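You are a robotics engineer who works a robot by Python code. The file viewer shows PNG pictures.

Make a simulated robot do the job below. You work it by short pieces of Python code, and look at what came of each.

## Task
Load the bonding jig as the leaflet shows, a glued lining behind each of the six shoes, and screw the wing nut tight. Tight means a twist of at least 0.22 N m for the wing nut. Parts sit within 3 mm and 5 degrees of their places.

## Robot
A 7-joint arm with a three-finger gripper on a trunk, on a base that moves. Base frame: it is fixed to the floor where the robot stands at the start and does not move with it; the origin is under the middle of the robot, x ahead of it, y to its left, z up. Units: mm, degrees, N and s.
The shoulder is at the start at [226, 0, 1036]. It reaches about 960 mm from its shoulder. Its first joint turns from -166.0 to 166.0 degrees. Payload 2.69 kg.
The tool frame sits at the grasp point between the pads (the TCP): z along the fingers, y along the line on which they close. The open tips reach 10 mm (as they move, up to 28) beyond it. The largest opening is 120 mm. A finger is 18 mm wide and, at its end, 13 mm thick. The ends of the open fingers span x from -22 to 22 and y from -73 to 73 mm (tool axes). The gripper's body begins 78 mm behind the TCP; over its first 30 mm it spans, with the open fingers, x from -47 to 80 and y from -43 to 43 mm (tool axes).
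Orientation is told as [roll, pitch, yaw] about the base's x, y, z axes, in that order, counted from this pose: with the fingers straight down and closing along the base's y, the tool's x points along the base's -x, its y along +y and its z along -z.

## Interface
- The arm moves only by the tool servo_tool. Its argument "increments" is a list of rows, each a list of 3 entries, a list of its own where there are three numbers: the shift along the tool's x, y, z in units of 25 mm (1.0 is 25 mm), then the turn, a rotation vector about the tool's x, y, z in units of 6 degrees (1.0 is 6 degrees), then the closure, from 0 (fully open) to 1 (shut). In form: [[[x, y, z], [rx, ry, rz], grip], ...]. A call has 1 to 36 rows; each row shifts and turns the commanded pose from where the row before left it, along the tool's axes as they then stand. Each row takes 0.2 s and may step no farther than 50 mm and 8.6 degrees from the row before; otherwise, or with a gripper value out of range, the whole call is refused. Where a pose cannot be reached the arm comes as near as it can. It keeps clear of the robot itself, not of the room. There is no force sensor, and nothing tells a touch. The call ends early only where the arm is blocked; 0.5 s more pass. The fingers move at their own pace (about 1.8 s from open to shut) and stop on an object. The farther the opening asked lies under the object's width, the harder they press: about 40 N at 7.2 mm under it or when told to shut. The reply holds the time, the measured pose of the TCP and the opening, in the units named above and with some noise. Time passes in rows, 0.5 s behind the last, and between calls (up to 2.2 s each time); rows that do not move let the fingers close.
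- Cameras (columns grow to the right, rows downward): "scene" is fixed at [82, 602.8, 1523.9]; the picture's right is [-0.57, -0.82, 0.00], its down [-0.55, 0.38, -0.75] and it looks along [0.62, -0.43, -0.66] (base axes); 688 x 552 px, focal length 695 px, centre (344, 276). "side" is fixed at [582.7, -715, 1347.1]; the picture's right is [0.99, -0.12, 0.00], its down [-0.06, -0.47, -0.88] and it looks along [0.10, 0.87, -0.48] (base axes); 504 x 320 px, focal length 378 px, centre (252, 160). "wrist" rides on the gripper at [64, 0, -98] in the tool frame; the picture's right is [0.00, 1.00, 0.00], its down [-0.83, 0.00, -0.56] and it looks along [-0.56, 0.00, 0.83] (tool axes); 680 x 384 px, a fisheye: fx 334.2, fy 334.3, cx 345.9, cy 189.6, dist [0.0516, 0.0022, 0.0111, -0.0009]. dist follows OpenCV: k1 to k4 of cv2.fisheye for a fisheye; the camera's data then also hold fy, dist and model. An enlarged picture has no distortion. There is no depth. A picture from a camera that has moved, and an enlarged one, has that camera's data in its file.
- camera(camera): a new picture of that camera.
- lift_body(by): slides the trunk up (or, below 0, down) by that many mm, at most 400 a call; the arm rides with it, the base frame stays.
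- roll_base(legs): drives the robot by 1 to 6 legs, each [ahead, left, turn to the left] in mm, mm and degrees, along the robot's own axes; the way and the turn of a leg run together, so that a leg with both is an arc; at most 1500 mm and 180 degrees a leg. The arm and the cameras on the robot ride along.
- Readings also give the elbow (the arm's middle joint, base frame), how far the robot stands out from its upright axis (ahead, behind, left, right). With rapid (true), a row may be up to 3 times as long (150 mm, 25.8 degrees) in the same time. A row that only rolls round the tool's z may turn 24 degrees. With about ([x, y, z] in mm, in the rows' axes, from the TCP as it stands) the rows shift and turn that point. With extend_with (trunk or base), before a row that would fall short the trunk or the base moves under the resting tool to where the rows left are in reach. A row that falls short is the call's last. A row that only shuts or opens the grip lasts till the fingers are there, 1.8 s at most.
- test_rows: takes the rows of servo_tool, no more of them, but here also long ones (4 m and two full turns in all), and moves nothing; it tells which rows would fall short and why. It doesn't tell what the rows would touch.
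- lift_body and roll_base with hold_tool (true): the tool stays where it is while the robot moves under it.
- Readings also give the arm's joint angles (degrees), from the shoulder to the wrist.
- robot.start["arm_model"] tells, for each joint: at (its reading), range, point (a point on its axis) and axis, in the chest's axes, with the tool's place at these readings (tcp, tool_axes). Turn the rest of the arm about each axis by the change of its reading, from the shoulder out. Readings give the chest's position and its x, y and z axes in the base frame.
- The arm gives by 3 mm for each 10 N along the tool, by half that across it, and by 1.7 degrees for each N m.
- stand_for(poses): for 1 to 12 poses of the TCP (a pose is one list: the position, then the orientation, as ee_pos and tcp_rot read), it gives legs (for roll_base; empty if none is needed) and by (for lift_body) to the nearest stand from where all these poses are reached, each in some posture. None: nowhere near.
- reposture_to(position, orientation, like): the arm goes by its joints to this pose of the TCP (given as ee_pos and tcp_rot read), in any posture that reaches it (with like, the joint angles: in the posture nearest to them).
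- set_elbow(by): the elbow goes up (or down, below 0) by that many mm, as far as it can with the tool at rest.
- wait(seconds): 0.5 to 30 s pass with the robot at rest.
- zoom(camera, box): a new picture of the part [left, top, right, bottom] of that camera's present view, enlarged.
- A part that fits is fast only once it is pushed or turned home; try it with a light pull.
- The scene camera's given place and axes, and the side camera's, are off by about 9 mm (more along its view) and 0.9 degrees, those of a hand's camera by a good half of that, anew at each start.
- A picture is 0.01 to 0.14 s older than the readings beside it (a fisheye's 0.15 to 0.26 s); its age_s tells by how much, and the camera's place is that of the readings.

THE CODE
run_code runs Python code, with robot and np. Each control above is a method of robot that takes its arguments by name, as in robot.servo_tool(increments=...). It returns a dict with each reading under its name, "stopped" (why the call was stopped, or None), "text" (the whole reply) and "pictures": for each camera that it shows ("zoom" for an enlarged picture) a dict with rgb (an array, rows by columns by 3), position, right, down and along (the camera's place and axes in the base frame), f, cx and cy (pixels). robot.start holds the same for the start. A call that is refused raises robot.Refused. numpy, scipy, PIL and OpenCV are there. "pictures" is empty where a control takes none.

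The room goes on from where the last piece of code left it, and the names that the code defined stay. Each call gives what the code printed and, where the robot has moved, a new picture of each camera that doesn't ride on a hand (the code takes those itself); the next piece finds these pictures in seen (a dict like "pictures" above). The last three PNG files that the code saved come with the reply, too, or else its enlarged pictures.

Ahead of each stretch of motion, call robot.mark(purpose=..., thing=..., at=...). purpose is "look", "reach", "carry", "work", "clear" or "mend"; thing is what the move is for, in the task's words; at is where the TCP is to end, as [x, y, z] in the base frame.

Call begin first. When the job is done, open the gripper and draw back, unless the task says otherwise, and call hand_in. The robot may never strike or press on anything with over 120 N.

Request:
begin()

```text
The code runs in /workdir/runs/start0.
time_s: 0.0
ee_pos: [517.0, -122.9, 1077.7]
tcp_rot: [0.0, 0.0, 0.1]
width: 120.1
joint angles: [87.8, 106.8, -51.7, 120.3, -53.9, 111.5, -134.5]
elbow: [267.9, -338.5, 1161.4]
trunk travel left (down, up): [-613.0, 0.0]
robot x, y, heading: [0.3, 0.8, -0.1]
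stands out: [568.0, 306.0, 306.0, 411.0]
chest position: [125.9, 0.1, 1036.5]
chest axes: [[1.0, 0.0, 0.0], [0.0, 1.0, 0.0], [0.0, 0.0, 1.0]]
at 0 s; pictures: scene, side
```

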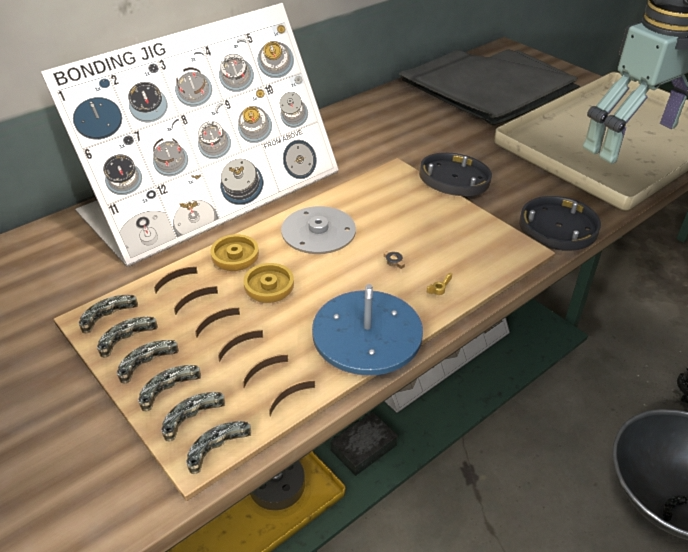

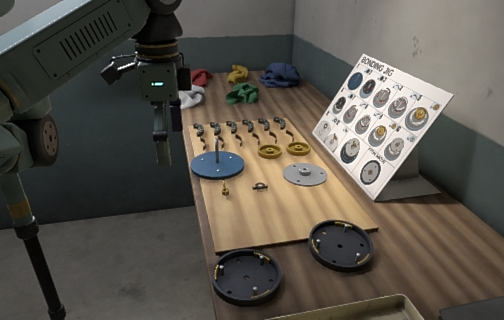

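```python
from PIL import Image
import json
print(robot.start.keys())
print(robot.start['arm_model'])
for k,v in robot.start['pictures'].items():
    print(k,{a:b for a,b in v.items() if a!='rgb'})
def Z(cam,box,name=None):
    r=robot.zoom(camera=cam,box=box)
    p=r['pictures']['zoom']
    if name: Image.fromarray(p['rgb']).save(name)
    return p
p=Z('scene',[40,0,350,270],'leaf.png')
print(p['rgb'].shape,{a:b for a,b in p.items() if a!='rgb'})
```

```text
dict_keys(['stopped', 'text', 'time_s', 'ee_pos', 'tcp_rot', 'width', 'joint angles', 'elbow', 'trunk travel left (down, up)', 'robot x, y, heading', 'stands out', 'chest position', 'chest axes', 'pictures', 'arm_model'])
{'at': [87.76, 106.75, -51.69, 120.31, -53.88, 111.5, -134.47], 'range': [[-164.0, 164.0], [-66.0, 124.0], [-147.0, 147.0], [2.0, 147.0], [-164.0, 164.0], [-115.0, 115.0], [-172.0, 172.0]], 'point': [[100.0, 0.0, 100.0], [100.0, 0.0, 0.0], [104.0, -103.3, 31.1], [140.9, -337.1, 124.7], [231.0, -286.1, 186.3], [390.6, -123.6, 276.2], [390.6, -123.6, 206.2]], 'axis': [[0.0, 0.0, -1.0], [-0.9992, -0.0391, 0.0], [0.0374, -0.9568, 0.2883], [-0.6282, 0.2018, 0.7514], [0.652, 0.6635, 0.3669], [-0.7132, 0.7009, -0.0001], [0.0004, 0.0003, -1.0]], 'slides': [False, False, False, False, False, False, False], 'tcp': [390.7, -123.6, 40.8], 'tool_axes': [[-1.0, 0.0006, -0.0004], [0.0006, 1.0, 0.0003], [0.0004, 0.0003, -1.0]]}
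scene {'position': array([  82. ,  602.8, 1523.9]), 'right': array([-0.5681, -0.823 ,  0.    ]), 'down': array([-0.5456,  0.3766, -0.7486]), 'along': array([ 0.6161, -0.4253, -0.663 ]), 'f': 694.7, 'cx': 344.0, 'cy': 276.0, 'age_s': 0.087}
wrist {'position': array([ 452.7, -124.4, 1175.5]), 'right': array([-0.002 ,  1.    ,  0.0019]), 'down': array([8.309e-01, 6.000e-04, 5.565e-01]), 'along': array([ 0.5565,  0.0027, -0.8309]), 'f': 334.2, 'cx': 345.9, 'cy': 189.6, 'fy': 334.3, 'dist': array([ 0.0516,  0.0022,  0.0111, -0.0009]), 'model': 'fisheye', 'age_s': 0.199}
side {'position': array([ 582.7, -715. , 1347.1]), 'right': array([ 0.9933, -0.1159,  0.    ]), 'down': array([-0.0551, -0.472 , -0.8799]), 'along': array([ 0.102 ,  0.8739, -0.4752]), 'f': 378.4, 'cx': 252.0, 'cy': 160.0, 'age_s': 0.069}
(552, 688, 3) {'position': array([  82. ,  602.8, 1523.9]), 'right': array([-0.5681, -0.823 ,  0.    ]), 'down': array([-0.5456,  0.3766, -0.7486]), 'along': array([ 0.6161, -0.4253, -0.663 ]), 'f': 1420.3, 'cx': 648.6, 'cy': 564.3, 'age_s': 0.087}
at 0 s; pictures: leaf.png
```

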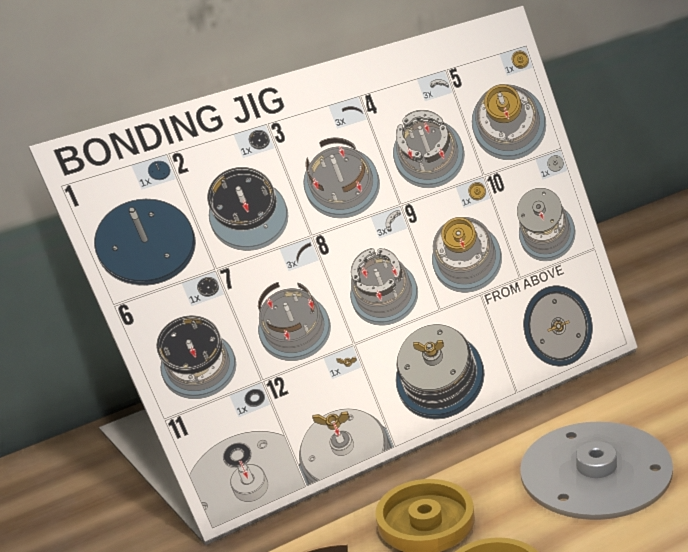

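```python
a=Z('scene',[65,60,180,152],'l1.png')
b=Z('scene',[160,35,275,127],'l2.png')
c=Z('scene',[205,15,320,107],'l3.png')
```

```text
at 0 s; pictures: l1.png, l2.png, l3.png
```

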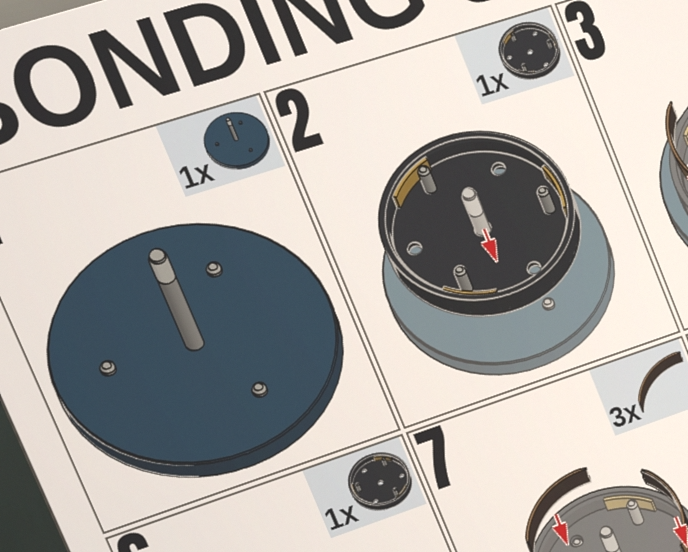

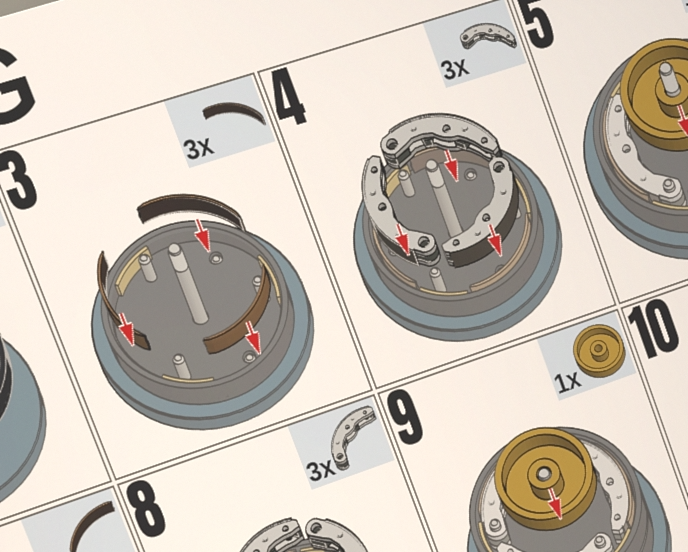

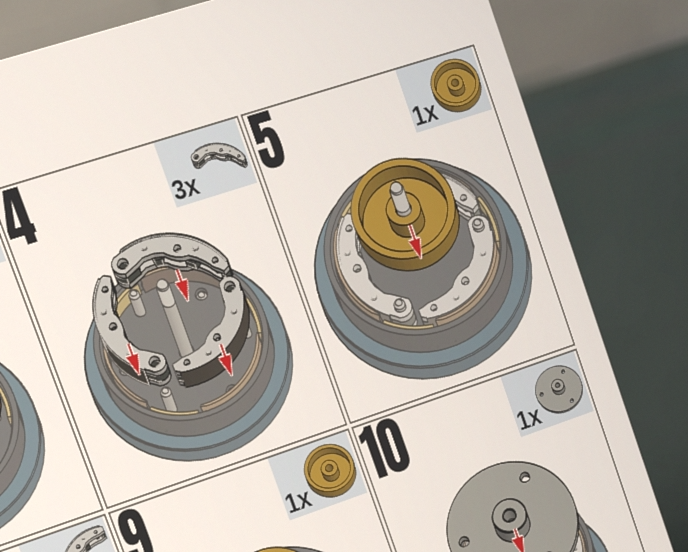

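```python
a=Z('scene',[90,115,205,207],'l1.png')
b=Z('scene',[185,80,300,172],'l2.png')
c=Z('scene',[215,115,330,207],'l3.png')
```

```text
at 0 s; pictures: l1.png, l2.png, l3.png
```

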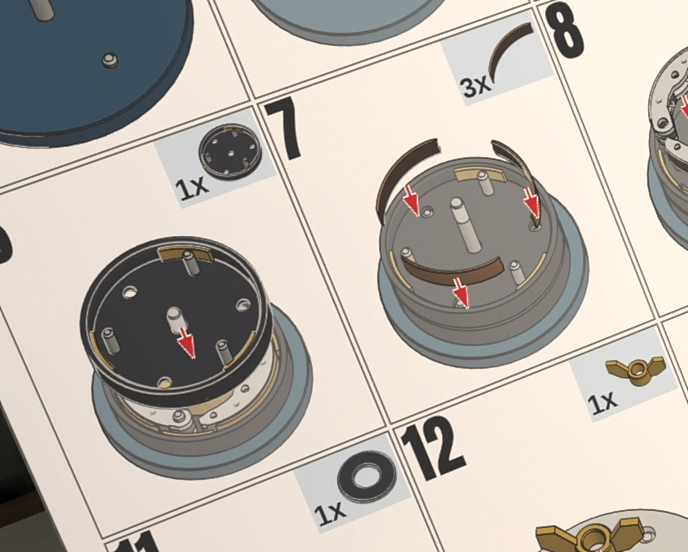

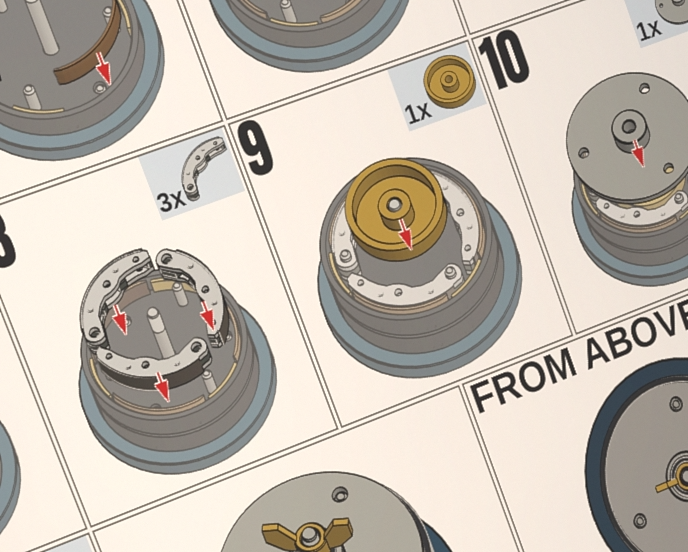

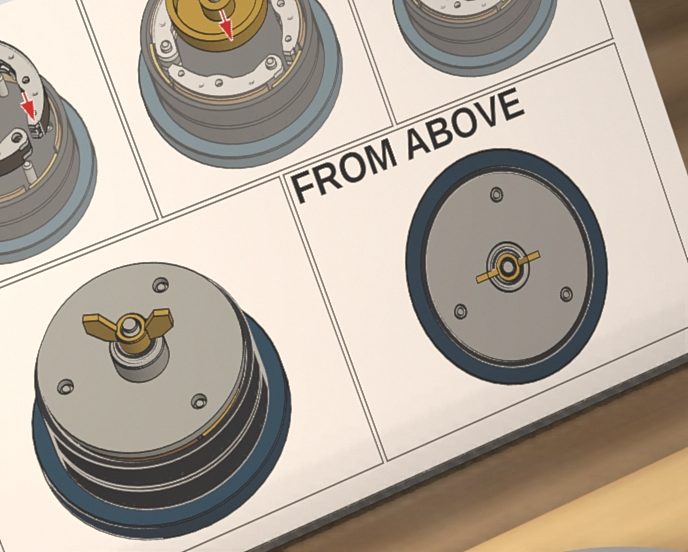

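```python
a=Z('scene',[110,170,225,262],'l1.png')
b=Z('scene',[305,270,430,380],'l2.png')
c=Z('scene',[365,225,480,317],'l3.png')
```

```text
at 0 s; pictures: l1.png, l2.png, l3.png
```

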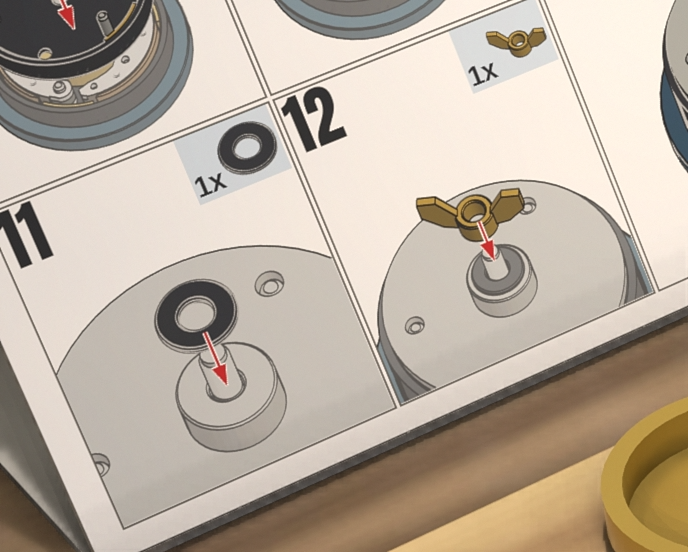

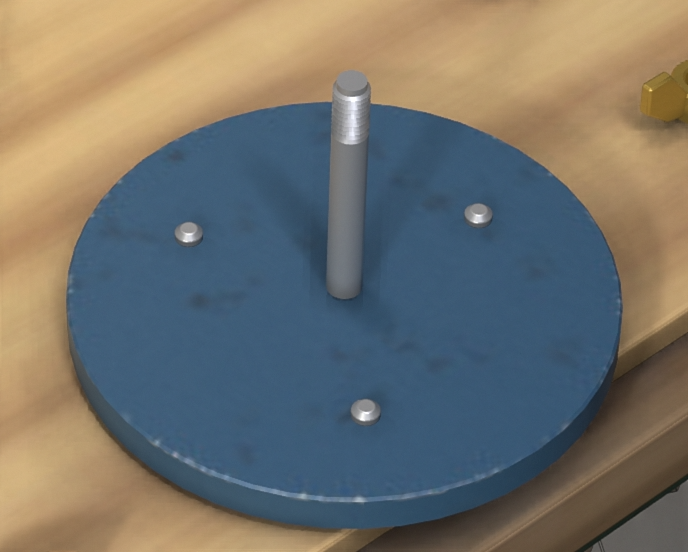

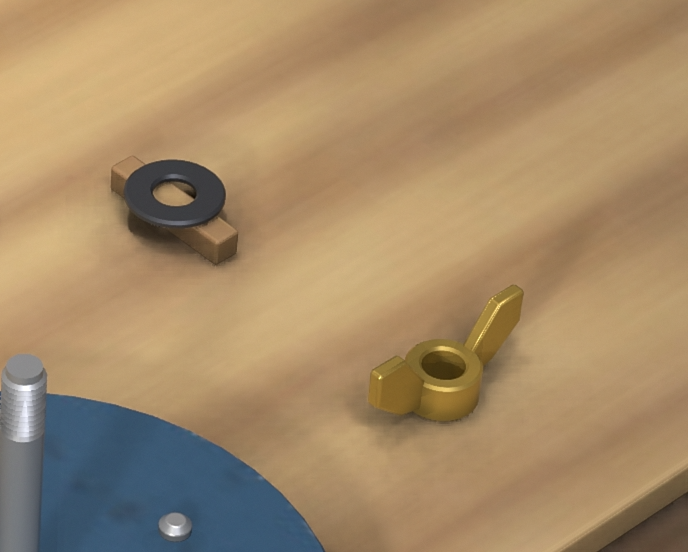

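```python
a=Z('scene',[400,130,515,222],'l1.png')
b=Z('scene',[500,175,615,267],'l2.png')
c=Z('scene',[200,190,365,315],'l3.png')
```

```text
at 0 s; pictures: l1.png, l2.png, l3.png
```

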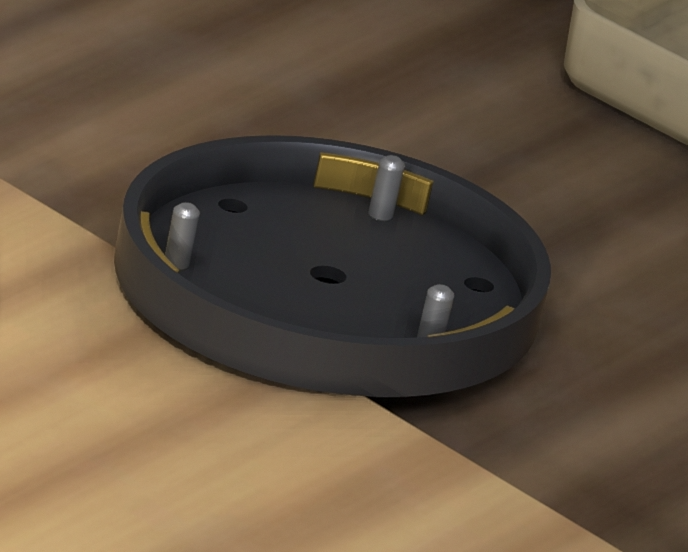

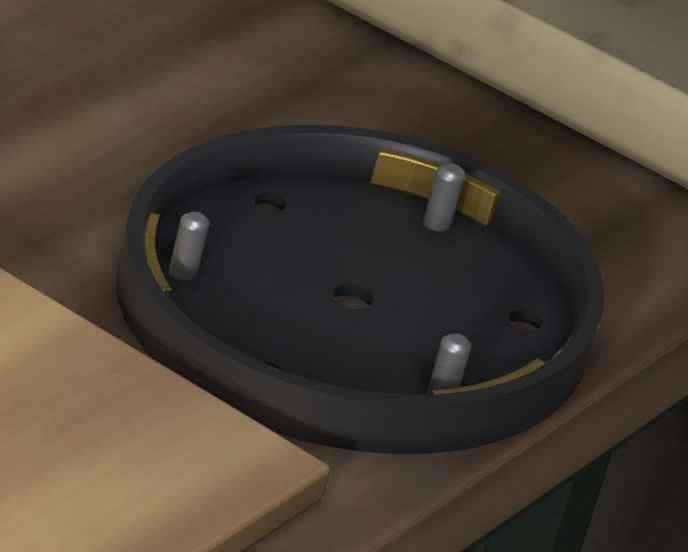

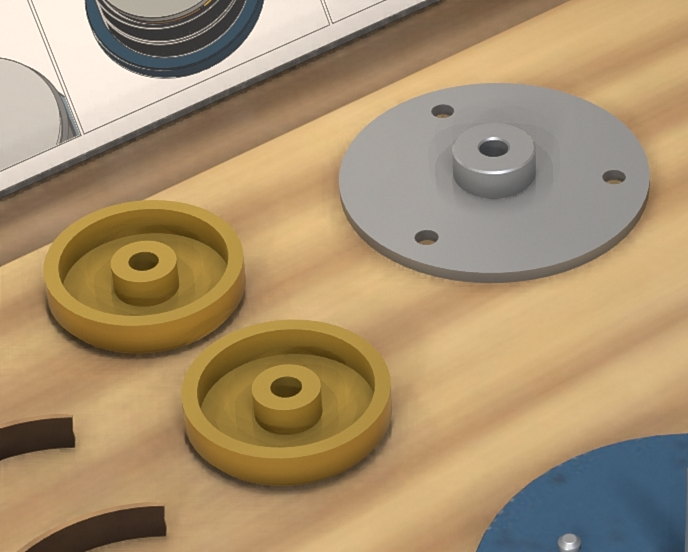

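```python
a=Z('scene',[65,275,180,367],'l1.png')
b=Z('scene',[150,385,265,477],'l2.png')
c=Z('scene',[210,325,325,417],'l3.png')
```

```text
at 0 s; pictures: l1.png, l2.png, l3.png
```

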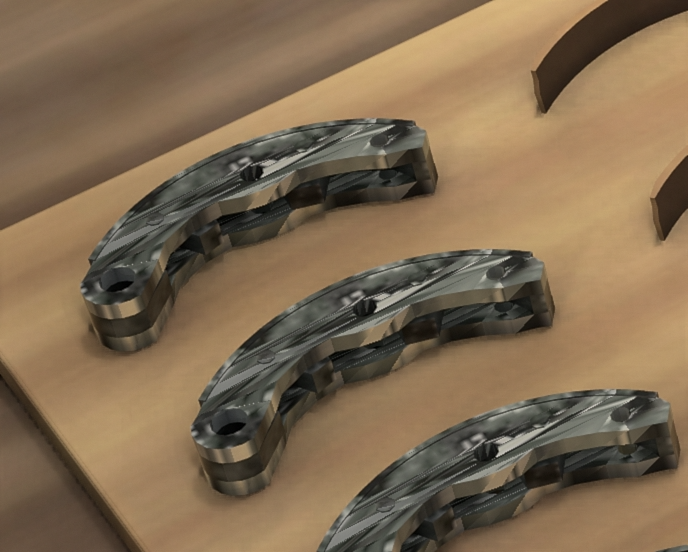

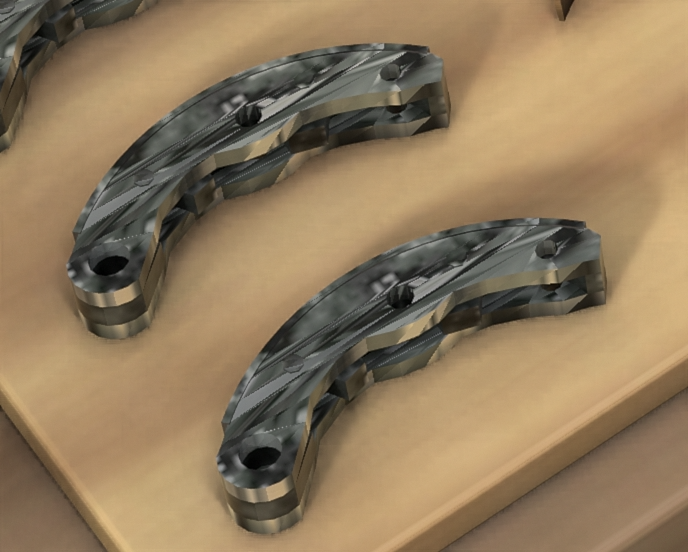

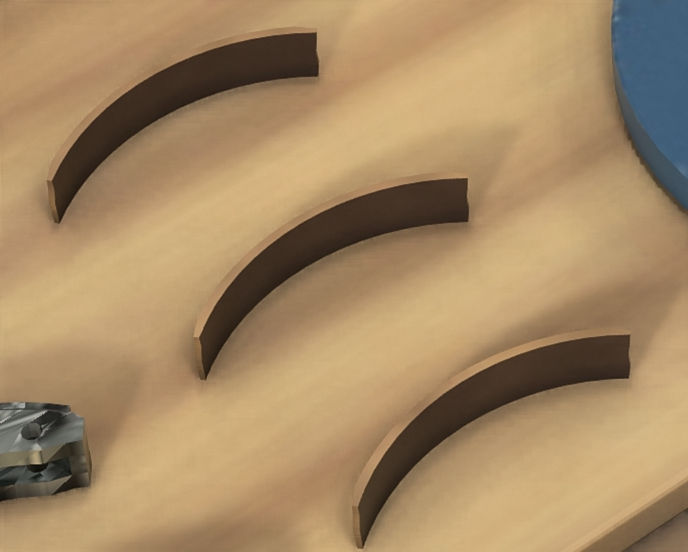

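```python
a=Z('side',[175,105,335,207],'l1.png')
b=Z('side',[200,205,390,320],'l2.png')
r=robot.camera(camera='wrist')
Image.fromarray(r['pictures']['wrist']['rgb']).save('l3.png')
print(a['rgb'].shape)
```

```text
(320, 504, 3)
at 0 s; pictures: l1.png, l2.png, l3.png
```

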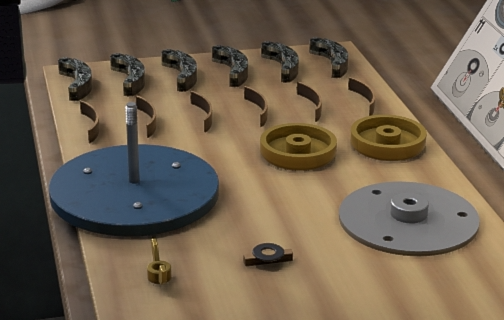

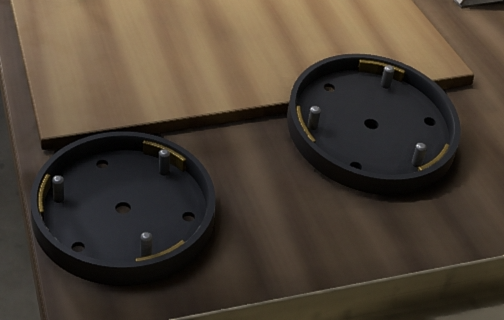

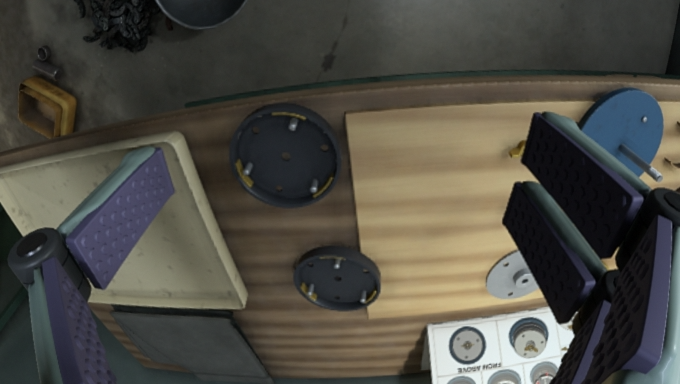

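```python
import cv2, pickle
from scipy.spatial.transform import Rotation as Rot
from scipy.optimize import least_squares
np.set_printoptions(precision=2,suppress=True,linewidth=160)
def camR(p):
    R=np.array([p['right'],p['down'],p['along']],float).T
    U,S,Vt=np.linalg.svd(R); return U@Vt
def ray(p,u,v):
    if p.get('model')=='fisheye':
        K=np.array([[p['f'],0,p['cx']],[0,p['fy'],p['cy']],[0,0,1]])
        x,y=cv2.fisheye.undistortPoints(np.array([[[u,v]]],float),K,np.array(p['dist']))[0,0]
    else:
        x,y=(u-p['cx'])/p['f'],(v-p['cy'])/p['f']
    d=camR(p)@np.array([x,y,1.]); return np.array(p['position'],float),d/np.linalg.norm(d)
def tri(rays):
    A=np.zeros((3,3));b=np.zeros(3)
    for o,d in rays:
        M=np.eye(3)-np.outer(d,d);A+=M;b+=M@o
    X=np.linalg.solve(A,b)
    return X,[np.linalg.norm(np.cross(X-o,d)) for o,d in rays]
def onz(p,u,v,z):
    o,d=ray(p,u,v); return o+d*(z-o[2])/d[2]
P0=robot.start['pictures']
sc,sd,wr=P0['scene'],P0['side'],P0['wrist']
pts={'stud':[(369.5,286),(216.5,137.5),(660,178)],'lid':[(318.5,218.5),(305,169),(519,281)],'pan1':[(559,224.5),(246.5,279.5),(286,157)],'pan2':[(455,175.5),(339.5,249.5),(338,278)]}
for k,v in pts.items():
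    print(k,tri([ray(c,*q) for c,q in zip((sc,sd),v)]),tri([ray(c,*q) for c,q in zip((sc,sd,wr),v)]))
print(robot.start['text'])
print(r['text'])
z=robot.zoom(camera='wrist',box=[220,90,350,215]); print(z['text']); print({a:b for a,b in z['pictures']['zoom'].items() if a!='rgb'})
```

```text
stud (array([598.51, 203.13, 924.76]), [np.float64(4.559628600968987), np.float64(4.559628600968839)]) (array([594.68, 210.85, 932.57]), [np.float64(2.8606337311431047), np.float64(13.036414837205603), np.float64(12.18925131934574)])
lid (array([827.7 , 131.88, 856.8 ]), [np.float64(7.717141392992654), np.float64(7.71714139299252)]) (array([826.41, 137.01, 861.58]), [np.float64(4.965289719294284), np.float64(12.585471366567607), np.float64(9.394759937134246)])
pan1 (array([ 632.76, -210.78,  825.55]), [np.float64(1.6023367791906362), np.float64(1.6023367791905796)]) (array([ 634.61, -203.27,  825.28]), [np.float64(5.829884311458738), np.float64(6.626598219585124), np.float64(9.976409556800682)])
pan2 (array([ 827.93, -156.83,  832.58]), [np.float64(5.051601719882945), np.float64(5.0516017198830445)]) (array([ 829.65, -146.92,  835.68]), [np.float64(6.227676533406248), np.float64(12.690333695057472), np.float64(14.716463412351224)])
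time_s: 0.0
ee_pos: [517.0, -122.9, 1077.7]
tcp_rot: [0.0, 0.0, 0.1]
width: 120.1
joint angles: [87.8, 106.8, -51.7, 120.3, -53.9, 111.5, -134.5]
elbow: [267.9, -338.5, 1161.4]
trunk travel left (down, up): [-613.0, 0.0]
robot x, y, heading: [0.3, 0.8, -0.1]
stands out: [568.0, 306.0, 306.0, 411.0]
chest position: [125.9, 0.1, 1036.5]
chest axes: [[1.0, 0.0, 0.0], [0.0, 1.0, 0.0], [0.0, 0.0, 1.0]]
taken
4.90 times; it has an f, cx and cy of its own
{'position': array([ 452.7, -124.4, 1175.5]), 'right': array([-0.,  1.,  0.]), 'down': array([0.83, 0.  , 0.56]), 'along': array([ 0.56,  0.  , -0.83]), 'f': 1636.6, 'cx': 659.4, 'cy': 535.8, 'age_s': 0.199}
at 0 s; pictures: 021_zoom.png
```

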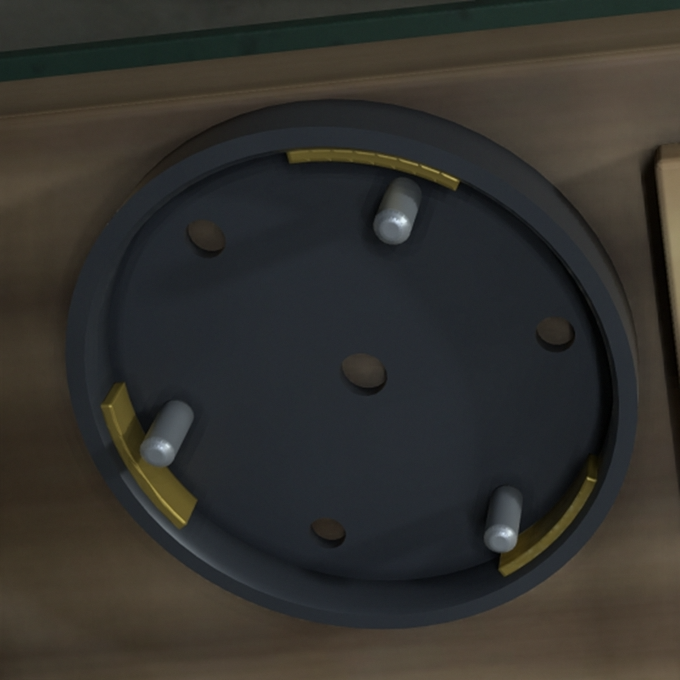

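```python
import os
DB={}
state={'pose':(np.array(robot.start['ee_pos']),np.array(robot.start['tcp_rot'])),'width':robot.start['width'],'n':0}
def Z(cam,box,name=None,save=True):
    r=robot.zoom(camera=cam,box=[float(b) for b in box])
    p=dict(r['pictures']['zoom']); p['cam']=cam; p['pose']=state['pose']; p['view']=state['n']; p['width']=state['width']
    if name:
        DB[name]=p
        if save: Image.fromarray(p['rgb']).save(name+'.png')
    return p
def ZC(cam,u,v,mag=6,name=None,save=True):
    W,H={'scene':(688,552),'side':(504,320),'wrist':(680,680)}[cam]
    w,h=W/mag/2,H/mag/2
    return Z(cam,[u-w,v-h,u+w,v+h],name,save)
ZC('scene',559,222,6,'sc_pan1');ZC('scene',455,175,6,'sc_pan2');ZC('scene',367,328,5.5,'sc_base');ZC('scene',318,228,6,'sc_lid');ZC('scene',252,268,6,'sc_cones');ZC('scene',418,272,6,'sc_nut')
ZC('side',246,277,5,'sd_pan1');ZC('side',340,246,5,'sd_pan2');ZC('side',220,160,6,'sd_base');ZC('side',292,163,6,'sd_lid');ZC('side',243,188,6,'sd_nut')
ZC('wrist',286,157,5.5,'w0_pan1');ZC('wrist',338,278,6,'w0_pan2');ZC('wrist',620,135,5,'w0_base');ZC('wrist',515,275,6,'w0_lid')
ZC('side',160,115,2.5,'sd_grip');ZC('scene',625,100,4,'sc_grip')
print(os.getcwd())
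```

```text
Traceback (most recent call last):
  File "code9", line 18, in <module>
    ZC('wrist',286,157,5.5,'w0_pan1');ZC('wrist',338,278,6,'w0_pan2');ZC('wrist',620,135,5,'w0_base');ZC('wrist',515,275,6,'w0_lid')
                                                                      ~~^^^^^^^^^^^^^^^^^^^^^^^^^^^^^
  File "code9", line 15, in ZC
    return Z(cam,[u-w,v-h,u+w,v+h],name,save)
  File "code9", line 6, in Z
    r=robot.zoom(camera=cam,box=[float(b) for b in box])
Refused: 688.0 is not a number from 0 to 680
at 0 s; pictures: sd_nut.png, w0_pan1.png, w0_pan2.png
```

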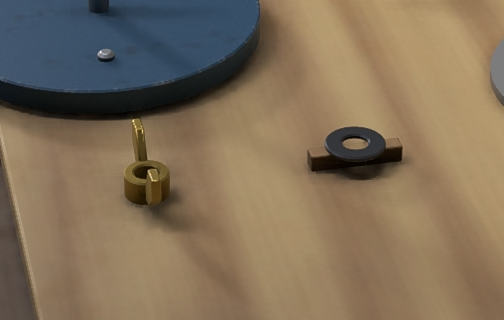

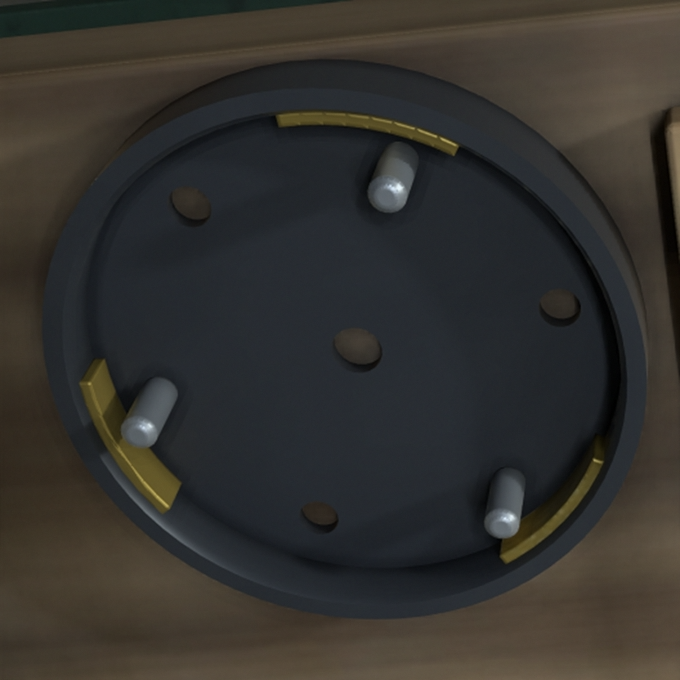

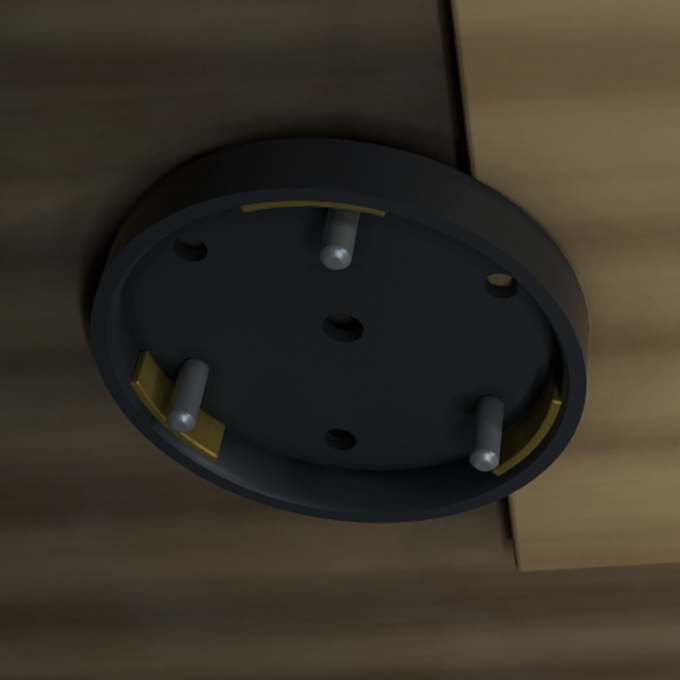

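```python
def ZC(cam,u,v,mag=6,name=None,save=True):
    W,H={'scene':(688,552),'side':(504,320),'wrist':(680,680)}[cam]
    HH={'scene':552,'side':320,'wrist':384}[cam]
    w,h=W/mag/2,H/mag/2
    return Z(cam,[max(0,u-w),max(0,v-h),min(W,u+w),min(HH,v+h)],name,save)
ZC('wrist',515,275,6,'w0_lid');ZC('wrist',615,135,5.5,'w0_base')
ZC('side',160,115,2.5,'sd_grip');ZC('scene',605,100,4,'sc_grip')
print(os.getcwd())
for k in ['w0_base','w0_lid']: print({a:b for a,b in DB[k].items() if a!='rgb'},DB[k]['rgb'].shape)
```

```text
/workdir/runs/start0
{'position': array([ 452.7, -124.4, 1175.5]), 'right': array([-0.,  1.,  0.]), 'down': array([0.83, 0.  , 0.56]), 'along': array([ 0.56,  0.  , -0.83]), 'f': 924.1, 'cx': -643.4, 'cy': 558.7, 'age_s': 0.199, 'cam': 'wrist', 'pose': (array([ 517. , -122.9, 1077.7]), array([0. , 0. , 0.1])), 'view': 0, 'width': 120.1} (680, 680, 3)
{'position': array([ 452.7, -124.4, 1175.5]), 'right': array([-0.,  1.,  0.]), 'down': array([0.83, 0.  , 0.56]), 'along': array([ 0.56,  0.  , -0.83]), 'f': 1427.8, 'cx': -497.0, 'cy': -93.9, 'age_s': 0.199, 'cam': 'wrist', 'pose': (array([ 517. , -122.9, 1077.7]), array([0. , 0. , 0.1])), 'view': 0, 'width': 120.1} (680, 680, 3)
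at 0 s; pictures: w0_base.png, sd_grip.png, sc_grip.png
```

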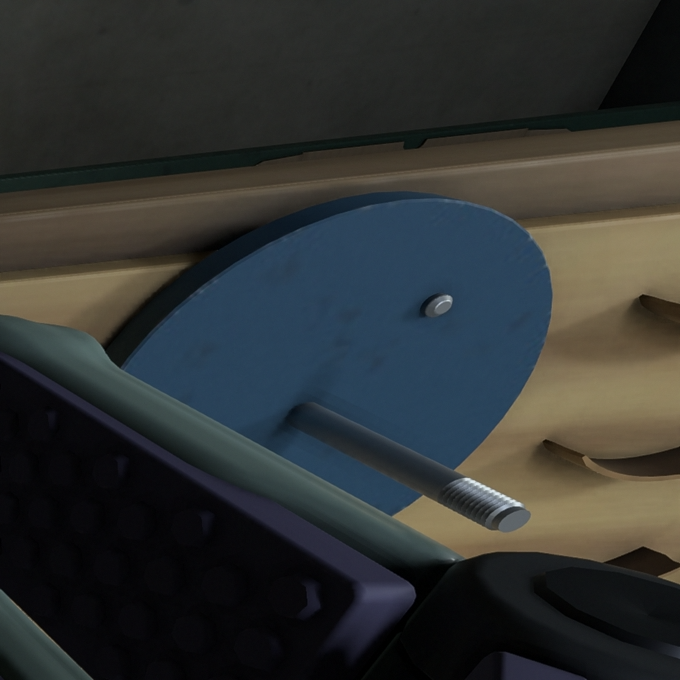

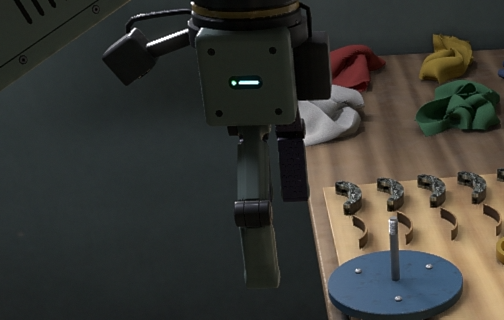

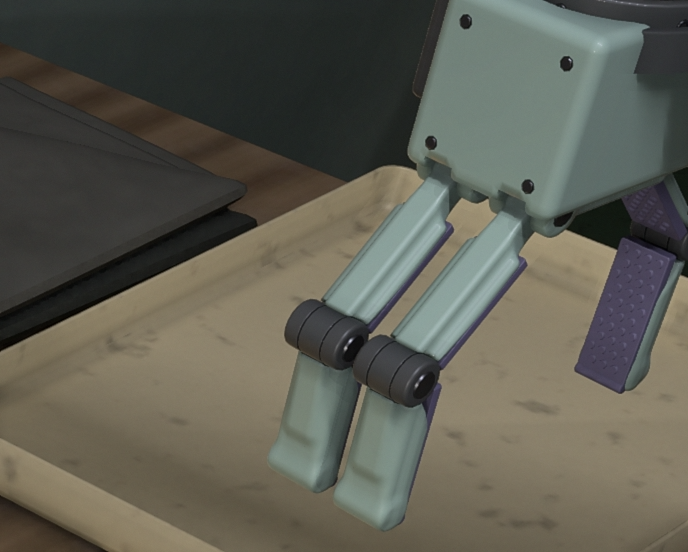

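View /workdir/runs/start0/sc_pan1.png

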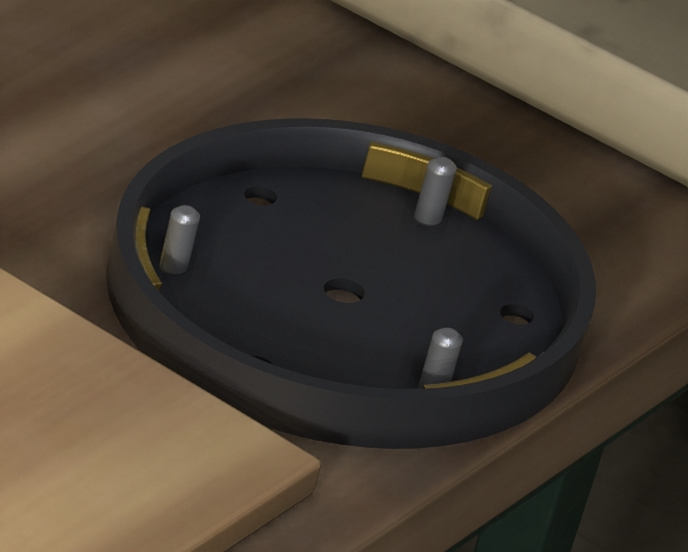

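View /workdir/runs/start0/sc_pan2.png

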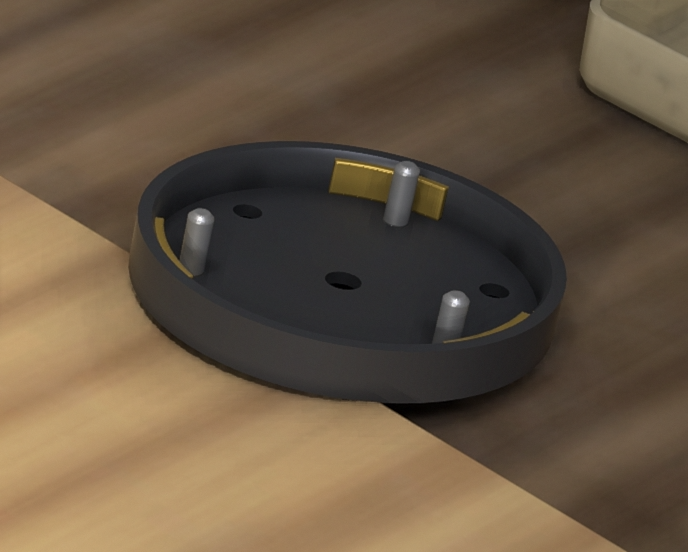

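View /workdir/runs/start0/sc_base.png

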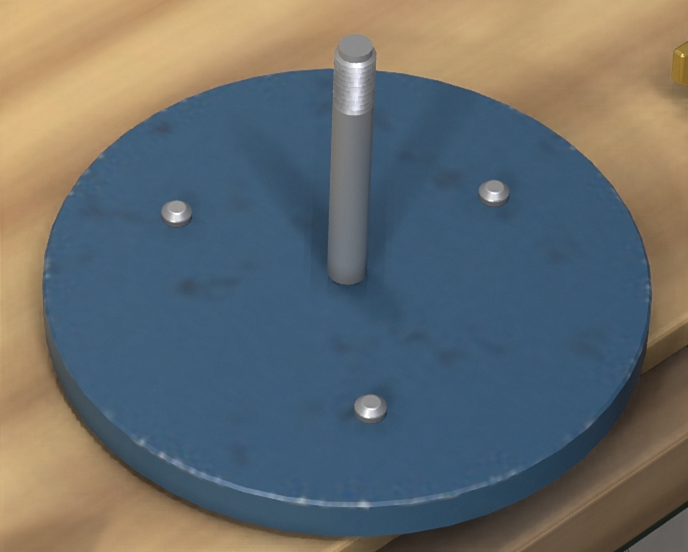

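View /workdir/runs/start0/sc_lid.png

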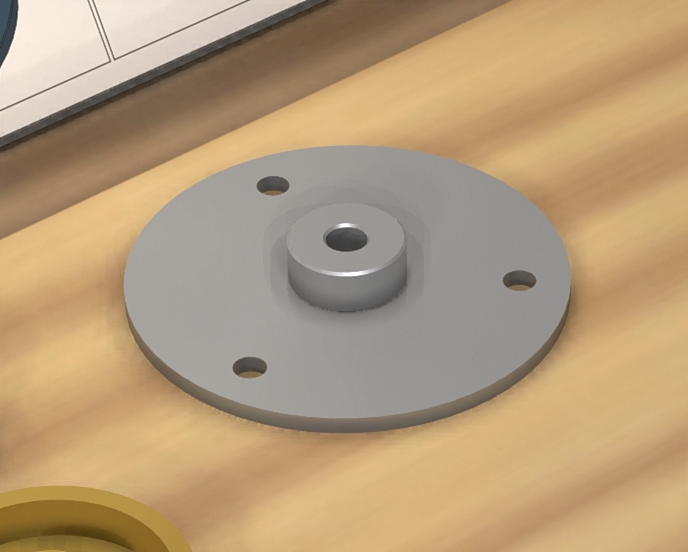

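View /workdir/runs/start0/sd_pan1.png

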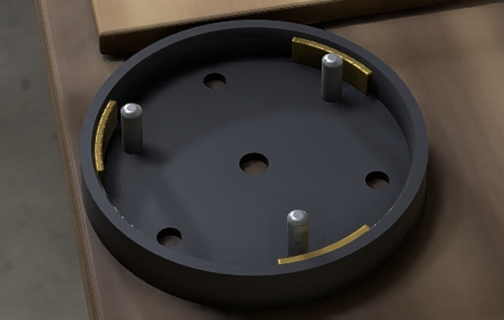

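View /workdir/runs/start0/sd_pan2.png

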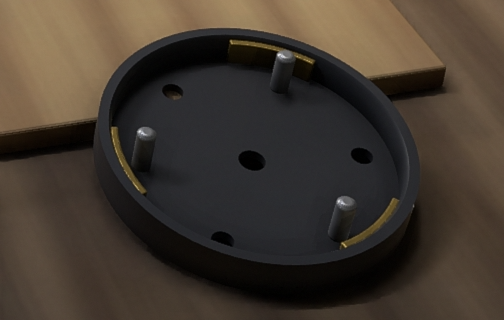

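View /workdir/runs/start0/sd_base.png

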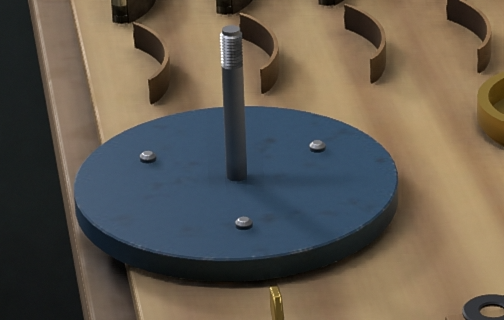

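View /workdir/runs/start0/sd_lid.png

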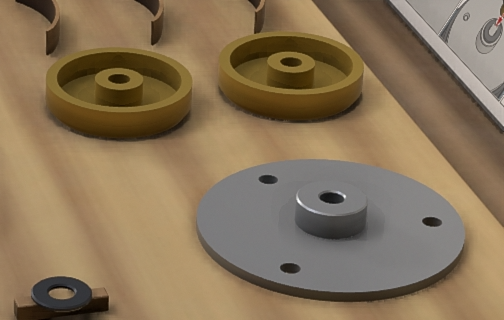

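View /workdir/runs/start0/w0_lid.png

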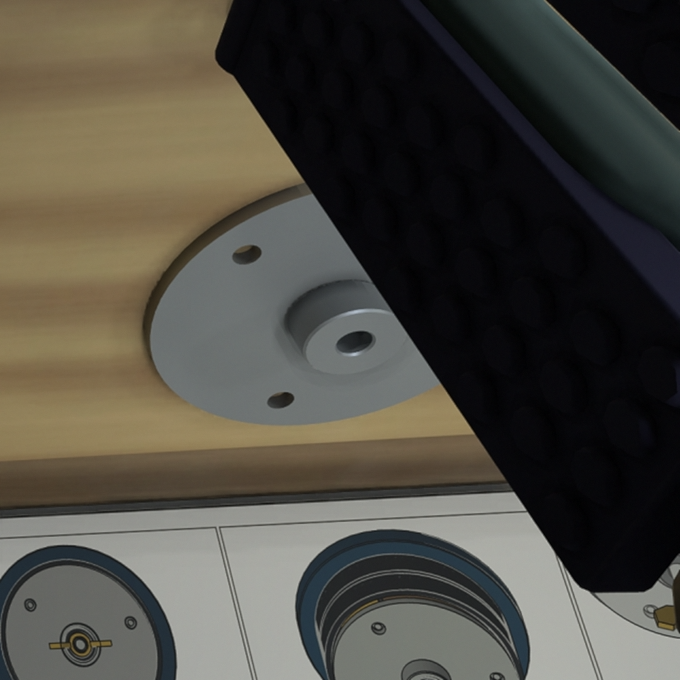

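View /workdir/runs/start0/sc_cones.png

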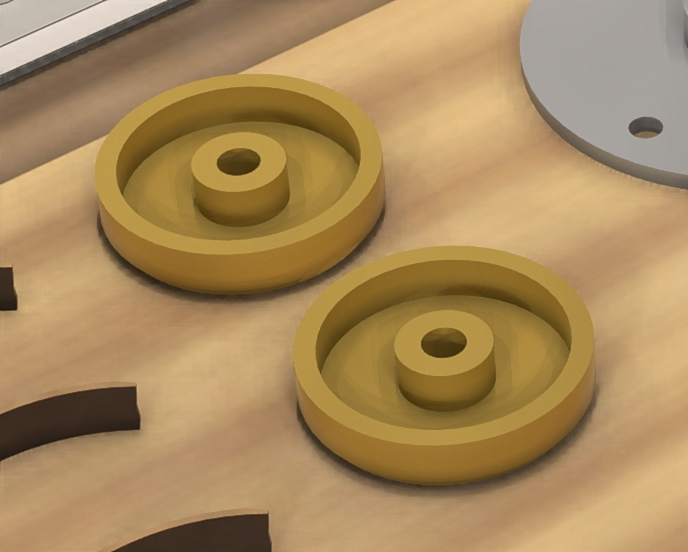

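```python
OBS=[] # (feature, picname, u, v)
def add(pic,d):
    for k,(u,v) in d.items(): OBS.append((k,pic,u,v))
add('sc_pan1',{'p1A':(446,335),'p1B':(441,163),'p1C':(184,212),'p1O':(344,290),'p1AB':(517,314),'p1BC':(261,196)})
add('sd_pan1',{'p1A':(131,108),'p1B':(297,215),'p1C':(331,58),'p1O':(254,163),'p1AB':(169,238),'p1BC':(377,180),'p1CA':(214,81)})
add('w0_pan1',{'p1A':(387,194),'p1B':(139,433),'p1C':(502,525),'p1O':(357,349),'p1AB':(191,206),'p1BC':(320,517),'p1CA':(559,307)})
add('sc_pan2',{'p2A':(455,297),'p2B':(406,167),'p2C':(200,215),'p2O':(343,281),'p2AB':(494,290),'p2BC':(247,211)})
add('sd_pan2',{'p2A':(146,132),'p2B':(345,201),'p2C':(284,55),'p2O':(251,160),'p2BC':(361,156),'p2CA':(172,92)})
add('w0_pan2',{'p2A':(336,257),'p2B':(181,421),'p2C':(484,461),'p2O':(342,328),'p2AB':(190,248),'p2BC':(340,439),'p2CA':(501,286)})
add('sc_base',{'stud':(355,47),'b1':(370,402),'b2':(494,186),'b3':(176,207)})
add('sd_base',{'stud':(231,29),'b1':(148,154),'b2':(243,220),'b3':(317,143)})
add('w0_base',{'stud':(514,519),'b1':(441,303)})
add('sc_lid',{'lidO':(345,238),'l1':(519,280),'l2':(273,185),'l3':(249,367)})
add('sd_lid',{'lidO':(332,197),'l1':(290,268),'l2':(431,221),'l3':(268,179),'c1':(119,78),'c2':(290,62)})
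add('w0_lid',{'lidO':(355,343),'l1':(246,254),'l2':(280,400)})
add('sc_cones',{'c1':(443,342),'c2':(238,161)})
CAL={c:np.zeros(6) for c in ('scene','side','wrist')}
def campose(p,cal=None):
    c=(cal or CAL)[p['cam']]
    R=camR(p); return np.array(p['position'],float)+R@c[:3], R@Rot.from_rotvec(np.radians(c[3:])).as_matrix()
def proj(p,X,cal=None):
    o,R=campose(p,cal); q=(np.asarray(X,float)-o)@R
    return np.stack([p['f']*q[...,0]/q[...,2]+p['cx'],p['f']*q[...,1]/q[...,2]+p['cy']],-1)
def cray(p,u,v,cal=None):
    o,R=campose(p,cal); d=R@np.array([(u-p['cx'])/p['f'],(v-p['cy'])/p['f'],1]); return o,d/np.linalg.norm(d)
def conz(p,u,v,z):
    if isinstance(p,str): p=DB[p]
    o,d=cray(p,u,v); return o+d*(z-o[2])/d[2]
names=sorted({o[0] for o in OBS})
X0={n:tri([cray(DB[o[1]],o[2],o[3]) for o in OBS if o[0]==n])[0] for n in names}
def res(x):
    cal={c:x[6*i:6*i+6] for i,c in enumerate(CAL)}
    X=dict(zip(names,x[18:].reshape(-1,3)))
    r=[(proj(DB[o[1]],X[o[0]],cal)-o[2:])/1.0 for o in OBS]
    r=list(np.concatenate(r))
    for c,s in (('scene',1),('side',1),('wrist',.55)):
        r+=list(cal[c]/(s*np.array([5,5,8,.52,.52,.52])))
    for g in (['p1A','p1B','p1C'],['p1O','p1AB','p1BC','p1CA'],['b1','b2','b3'],['l1','l2','l3'],['c1','c2']):
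        z=np.array([X[n][2] for n in g]); r+=list((z-z.mean())/0.1)
    return np.array(r)
s=least_squares(res,np.concatenate([np.zeros(18)]+[X0[n] for n in names]))
for i,c in enumerate(CAL): CAL[c]=s.x[6*i:6*i+6]; print(c,CAL[c])
X=dict(zip(names,s.x[18:].reshape(-1,3)))
for n in names: print(n,X[n])
print(np.sqrt(np.mean(s.fun[:2*len(OBS)]**2)))
def pol(a,c): d=X[a]-X[c]; return round(np.hypot(d[0],d[1]),2),round(np.degrees(np.arctan2(d[1],d[0])),1),round(d[2],1)
for a in ['p1A','p1B','p1C','p1AB','p1BC','p1CA']: print(a,pol(a,'p1O'))
for a in ['b1','b2','b3']: print(a,pol(a,'stud'))
for a in ['l1','l2','l3']: print(a,pol(a,'lidO'))
```

```text
scene [ 2.55  0.51 -7.31 -0.09 -0.53 -0.6 ]
side [-2.96 -6.62  0.39  0.59  0.36 -0.07]
wrist [-0.89  0.3   7.27  0.29 -0.6  -0.09]
b1 [558.11 236.2  861.17]
b2 [599.9  168.56 861.16]
b3 [637.65 238.44 861.17]
c1 [755.51 278.22 859.7 ]
c2 [844.09 287.76 859.69]
l1 [802.83 109.29 848.39]
l2 [875.16 141.66 848.41]
l3 [811.02 188.32 848.42]
lidO [829.93 146.65 860.98]
p1A [ 590.37 -183.12  853.2 ]
p1AB [ 600.81 -227.98  834.32]
p1B [ 644.66 -241.08  853.19]
p1BC [ 678.14 -209.94  834.34]
p1C [ 667.79 -165.07  853.21]
p1CA [ 623.94 -152.04  834.36]
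p1O [ 634.3  -196.7   834.36]
p2A [ 785.2  -140.65  860.93]
p2AB [ 806.47 -178.91  837.77]
p2B [ 852.53 -182.32  855.  ]
p2BC [ 876.83 -141.87  841.03]
p2C [ 855.13 -103.59  864.65]
p2CA [ 809.67 -100.05  846.99]
p2O [ 830.89 -140.42  841.99]
stud [598.57 214.45 932.77]
0.5008967913471319
p1A (np.float64(45.98), np.float64(162.8), np.float64(18.8))
p1B (np.float64(45.57), np.float64(-76.9), np.float64(18.8))
p1C (np.float64(46.07), np.float64(43.4), np.float64(18.9))
p1AB (np.float64(45.82), np.float64(-137.0), np.float64(-0.0))
p1BC (np.float64(45.8), np.float64(-16.8), np.float64(-0.0))
p1CA (np.float64(45.85), np.float64(103.1), np.float64(-0.0))
b1 (np.float64(45.93), np.float64(151.7), np.float64(-71.6))
b2 (np.float64(45.91), np.float64(-88.3), np.float64(-71.6))
b3 (np.float64(45.86), np.float64(31.5), np.float64(-71.6))
l1 (np.float64(46.15), np.float64(-125.9), np.float64(-12.6))
l2 (np.float64(45.51), np.float64(-6.3), np.float64(-12.6))
l3 (np.float64(45.76), np.float64(114.4), np.float64(-12.6))
at 0 s; pictures: none, as the robot has not moved
```

```python
from scipy.ndimage import map_coordinates, gaussian_filter
def circ(c,r,n=72,a0=0,a1=360,R=None):
    a=np.radians(np.linspace(a0,a1,n,endpoint=(abs(a1-a0)<360)))
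    q=np.stack([r*np.cos(a),r*np.sin(a),0*a],1)
    if R is not None: q=q@R.T
    return q+np.asarray(c,float)
def bright(rgb,g=1.0):
    return (255*(np.asarray(rgb)/255.)**g).astype(np.uint8)
def overlay(pic,curves,name,g=0.7,up=1,pts=None,crop=None):
    p=DB[pic] if isinstance(pic,str) else pic
    im=bright(p['rgb'],g)
    if up!=1: im=cv2.resize(im,None,fx=up,fy=up,interpolation=cv2.INTER_CUBIC)
    im=np.ascontiguousarray(im)
    cols=[(255,0,0),(0,255,0),(0,255,255),(255,0,255),(255,255,0),(80,120,255)]
    for i,c in enumerate(curves):
        q=proj(p,np.atleast_2d(c))*up-0.5
        for u,v in q:
            if abs(u)<5000 and abs(v)<5000: cv2.circle(im,(int(round(u*16)),int(round(v*16))),12,cols[i%6],-1,cv2.LINE_AA,4)
    if crop is not None: im=im[crop[1]*up:crop[3]*up,crop[0]*up:crop[2]*up]
    if name: Image.fromarray(im).save(name)
    return im
def smooth(p):
    if 'sm' not in p:
        f=np.sqrt(p['rgb'].astype(np.float32)/255.)*255
        p['sm']=np.stack([gaussian_filter(f[...,k],1.0) for k in range(3)],-1)
    return p['sm']
def edges(p,C,rng=5,thr=1.5):
    # C: Nx3 ordered curve; returns idx, edge pixel, normal, strength   (pixel centre convention: +0.5)
    q=proj(p,C); t=np.gradient(q,axis=0); t/=np.linalg.norm(t,axis=1,keepdims=True)+1e-9
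    n=np.stack([-t[:,1],t[:,0]],1); s=np.arange(-rng-1,rng+1.01,0.5)
    im=smooth(p);H,W=im.shape[:2]
    prof=0
    for w in (-1.5,0,1.5):
        S=q[:,None,:]+s[None,:,None]*n[:,None,:]+w*t[:,None,:]-0.5
        prof=prof+np.stack([map_coordinates(im[...,k],[S[...,1],S[...,0]],order=1,mode='nearest') for k in range(3)],-1)/3
    g=np.linalg.norm(prof[:,2:]-prof[:,:-2],axis=-1)/np.sqrt(3); s=s[1:-1]
    gw=g*np.exp(-0.5*(s/(rng*0.9))**2)
    k=gw[:,1:-1].argmax(1)+1; i=np.arange(len(q))
    a,b,c=g[i,k-1],g[i,k],g[i,k+1]
    ok=(b>=a)&(b>=c)&(b>thr)&(q[:,0]>rng+2)&(q[:,0]<W-rng-2)&(q[:,1]>rng+2)&(q[:,1]<H-rng-2)
    d=s[k]+0.5*np.clip(0.5*(a-c)/np.minimum(a-2*b+c,-1e-6),-.5,.5)
    return i[ok],(q+d[:,None]*n)[ok],n[ok],b[ok]
def fit(model,x0,rngs=(8,5,3,2),prior=None,thr=1.5,verbose=True):
    # model(x)-> list of (pic,curve)
    x=np.array(x0,float)
    for rng in rngs:
        E=[edges(DB[pc],C,rng,thr) for pc,C in model(x)]
        def f(x):
            r=[((proj(DB[pc],C[e[0]])-e[1])*e[2]).sum(1) for (pc,C),e in zip(model(x),E) if len(e[0])]
            if prior is not None: r.append(prior(x))
            return np.concatenate(r)
        s=least_squares(f,x,loss='cauchy',f_scale=max(0.5,rng/5)); x=s.x
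    if verbose: print('fit n',len(s.fun),'med',np.round(np.median(abs(s.fun)),2),x)
    return x
def facing(pic,c,half=70):
    o=campose(DB[pic])[0]; a=np.degrees(np.arctan2(o[1]-c[1],o[0]-c[0])); return a-half,a+half
# pan1: x,y,zrim,Ro,Ri,zbottom,zfloor
def m(x):
    L=[]
    for pc in ('sc_pan1','sd_pan1','w0_pan1'):
        L+=[(pc,circ([x[0],x[1],x[2]],x[3],90)),(pc,circ([x[0],x[1],x[2]],x[4],90))]
        a0,a1=facing(pc,x); L+=[(pc,circ([x[0],x[1],x[5]],x[3],40,a0,a1))]
    return L
for z in (846,848,850,852):
    print(z,[np.round(np.hypot(*(conz(pc,u,v,z)-X['p1O'])[:2]),1) for pc,u,v in [('sc_pan1',595,290),('sc_pan1',330,119),('sc_pan1',400,398),('sc_pan1',117,225),('w0_pan1',43,320),('w0_pan1',380,618),('w0_pan1',340,88)]])
```

```text
846 [np.float64(63.7), np.float64(65.2), np.float64(61.5), np.float64(62.9), np.float64(63.8), np.float64(64.5), np.float64(63.0)]
848 [np.float64(63.2), np.float64(62.2), np.float64(64.0), np.float64(63.2), np.float64(63.2), np.float64(63.0), np.float64(63.8)]
850 [np.float64(62.8), np.float64(59.2), np.float64(66.5), np.float64(63.6), np.float64(62.6), np.float64(61.6), np.float64(64.5)]
852 [np.float64(62.6), np.float64(56.3), np.float64(69.1), np.float64(64.2), np.float64(62.1), np.float64(60.1), np.float64(65.3)]
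at 0 s; pictures: none, as the robot has not moved
```

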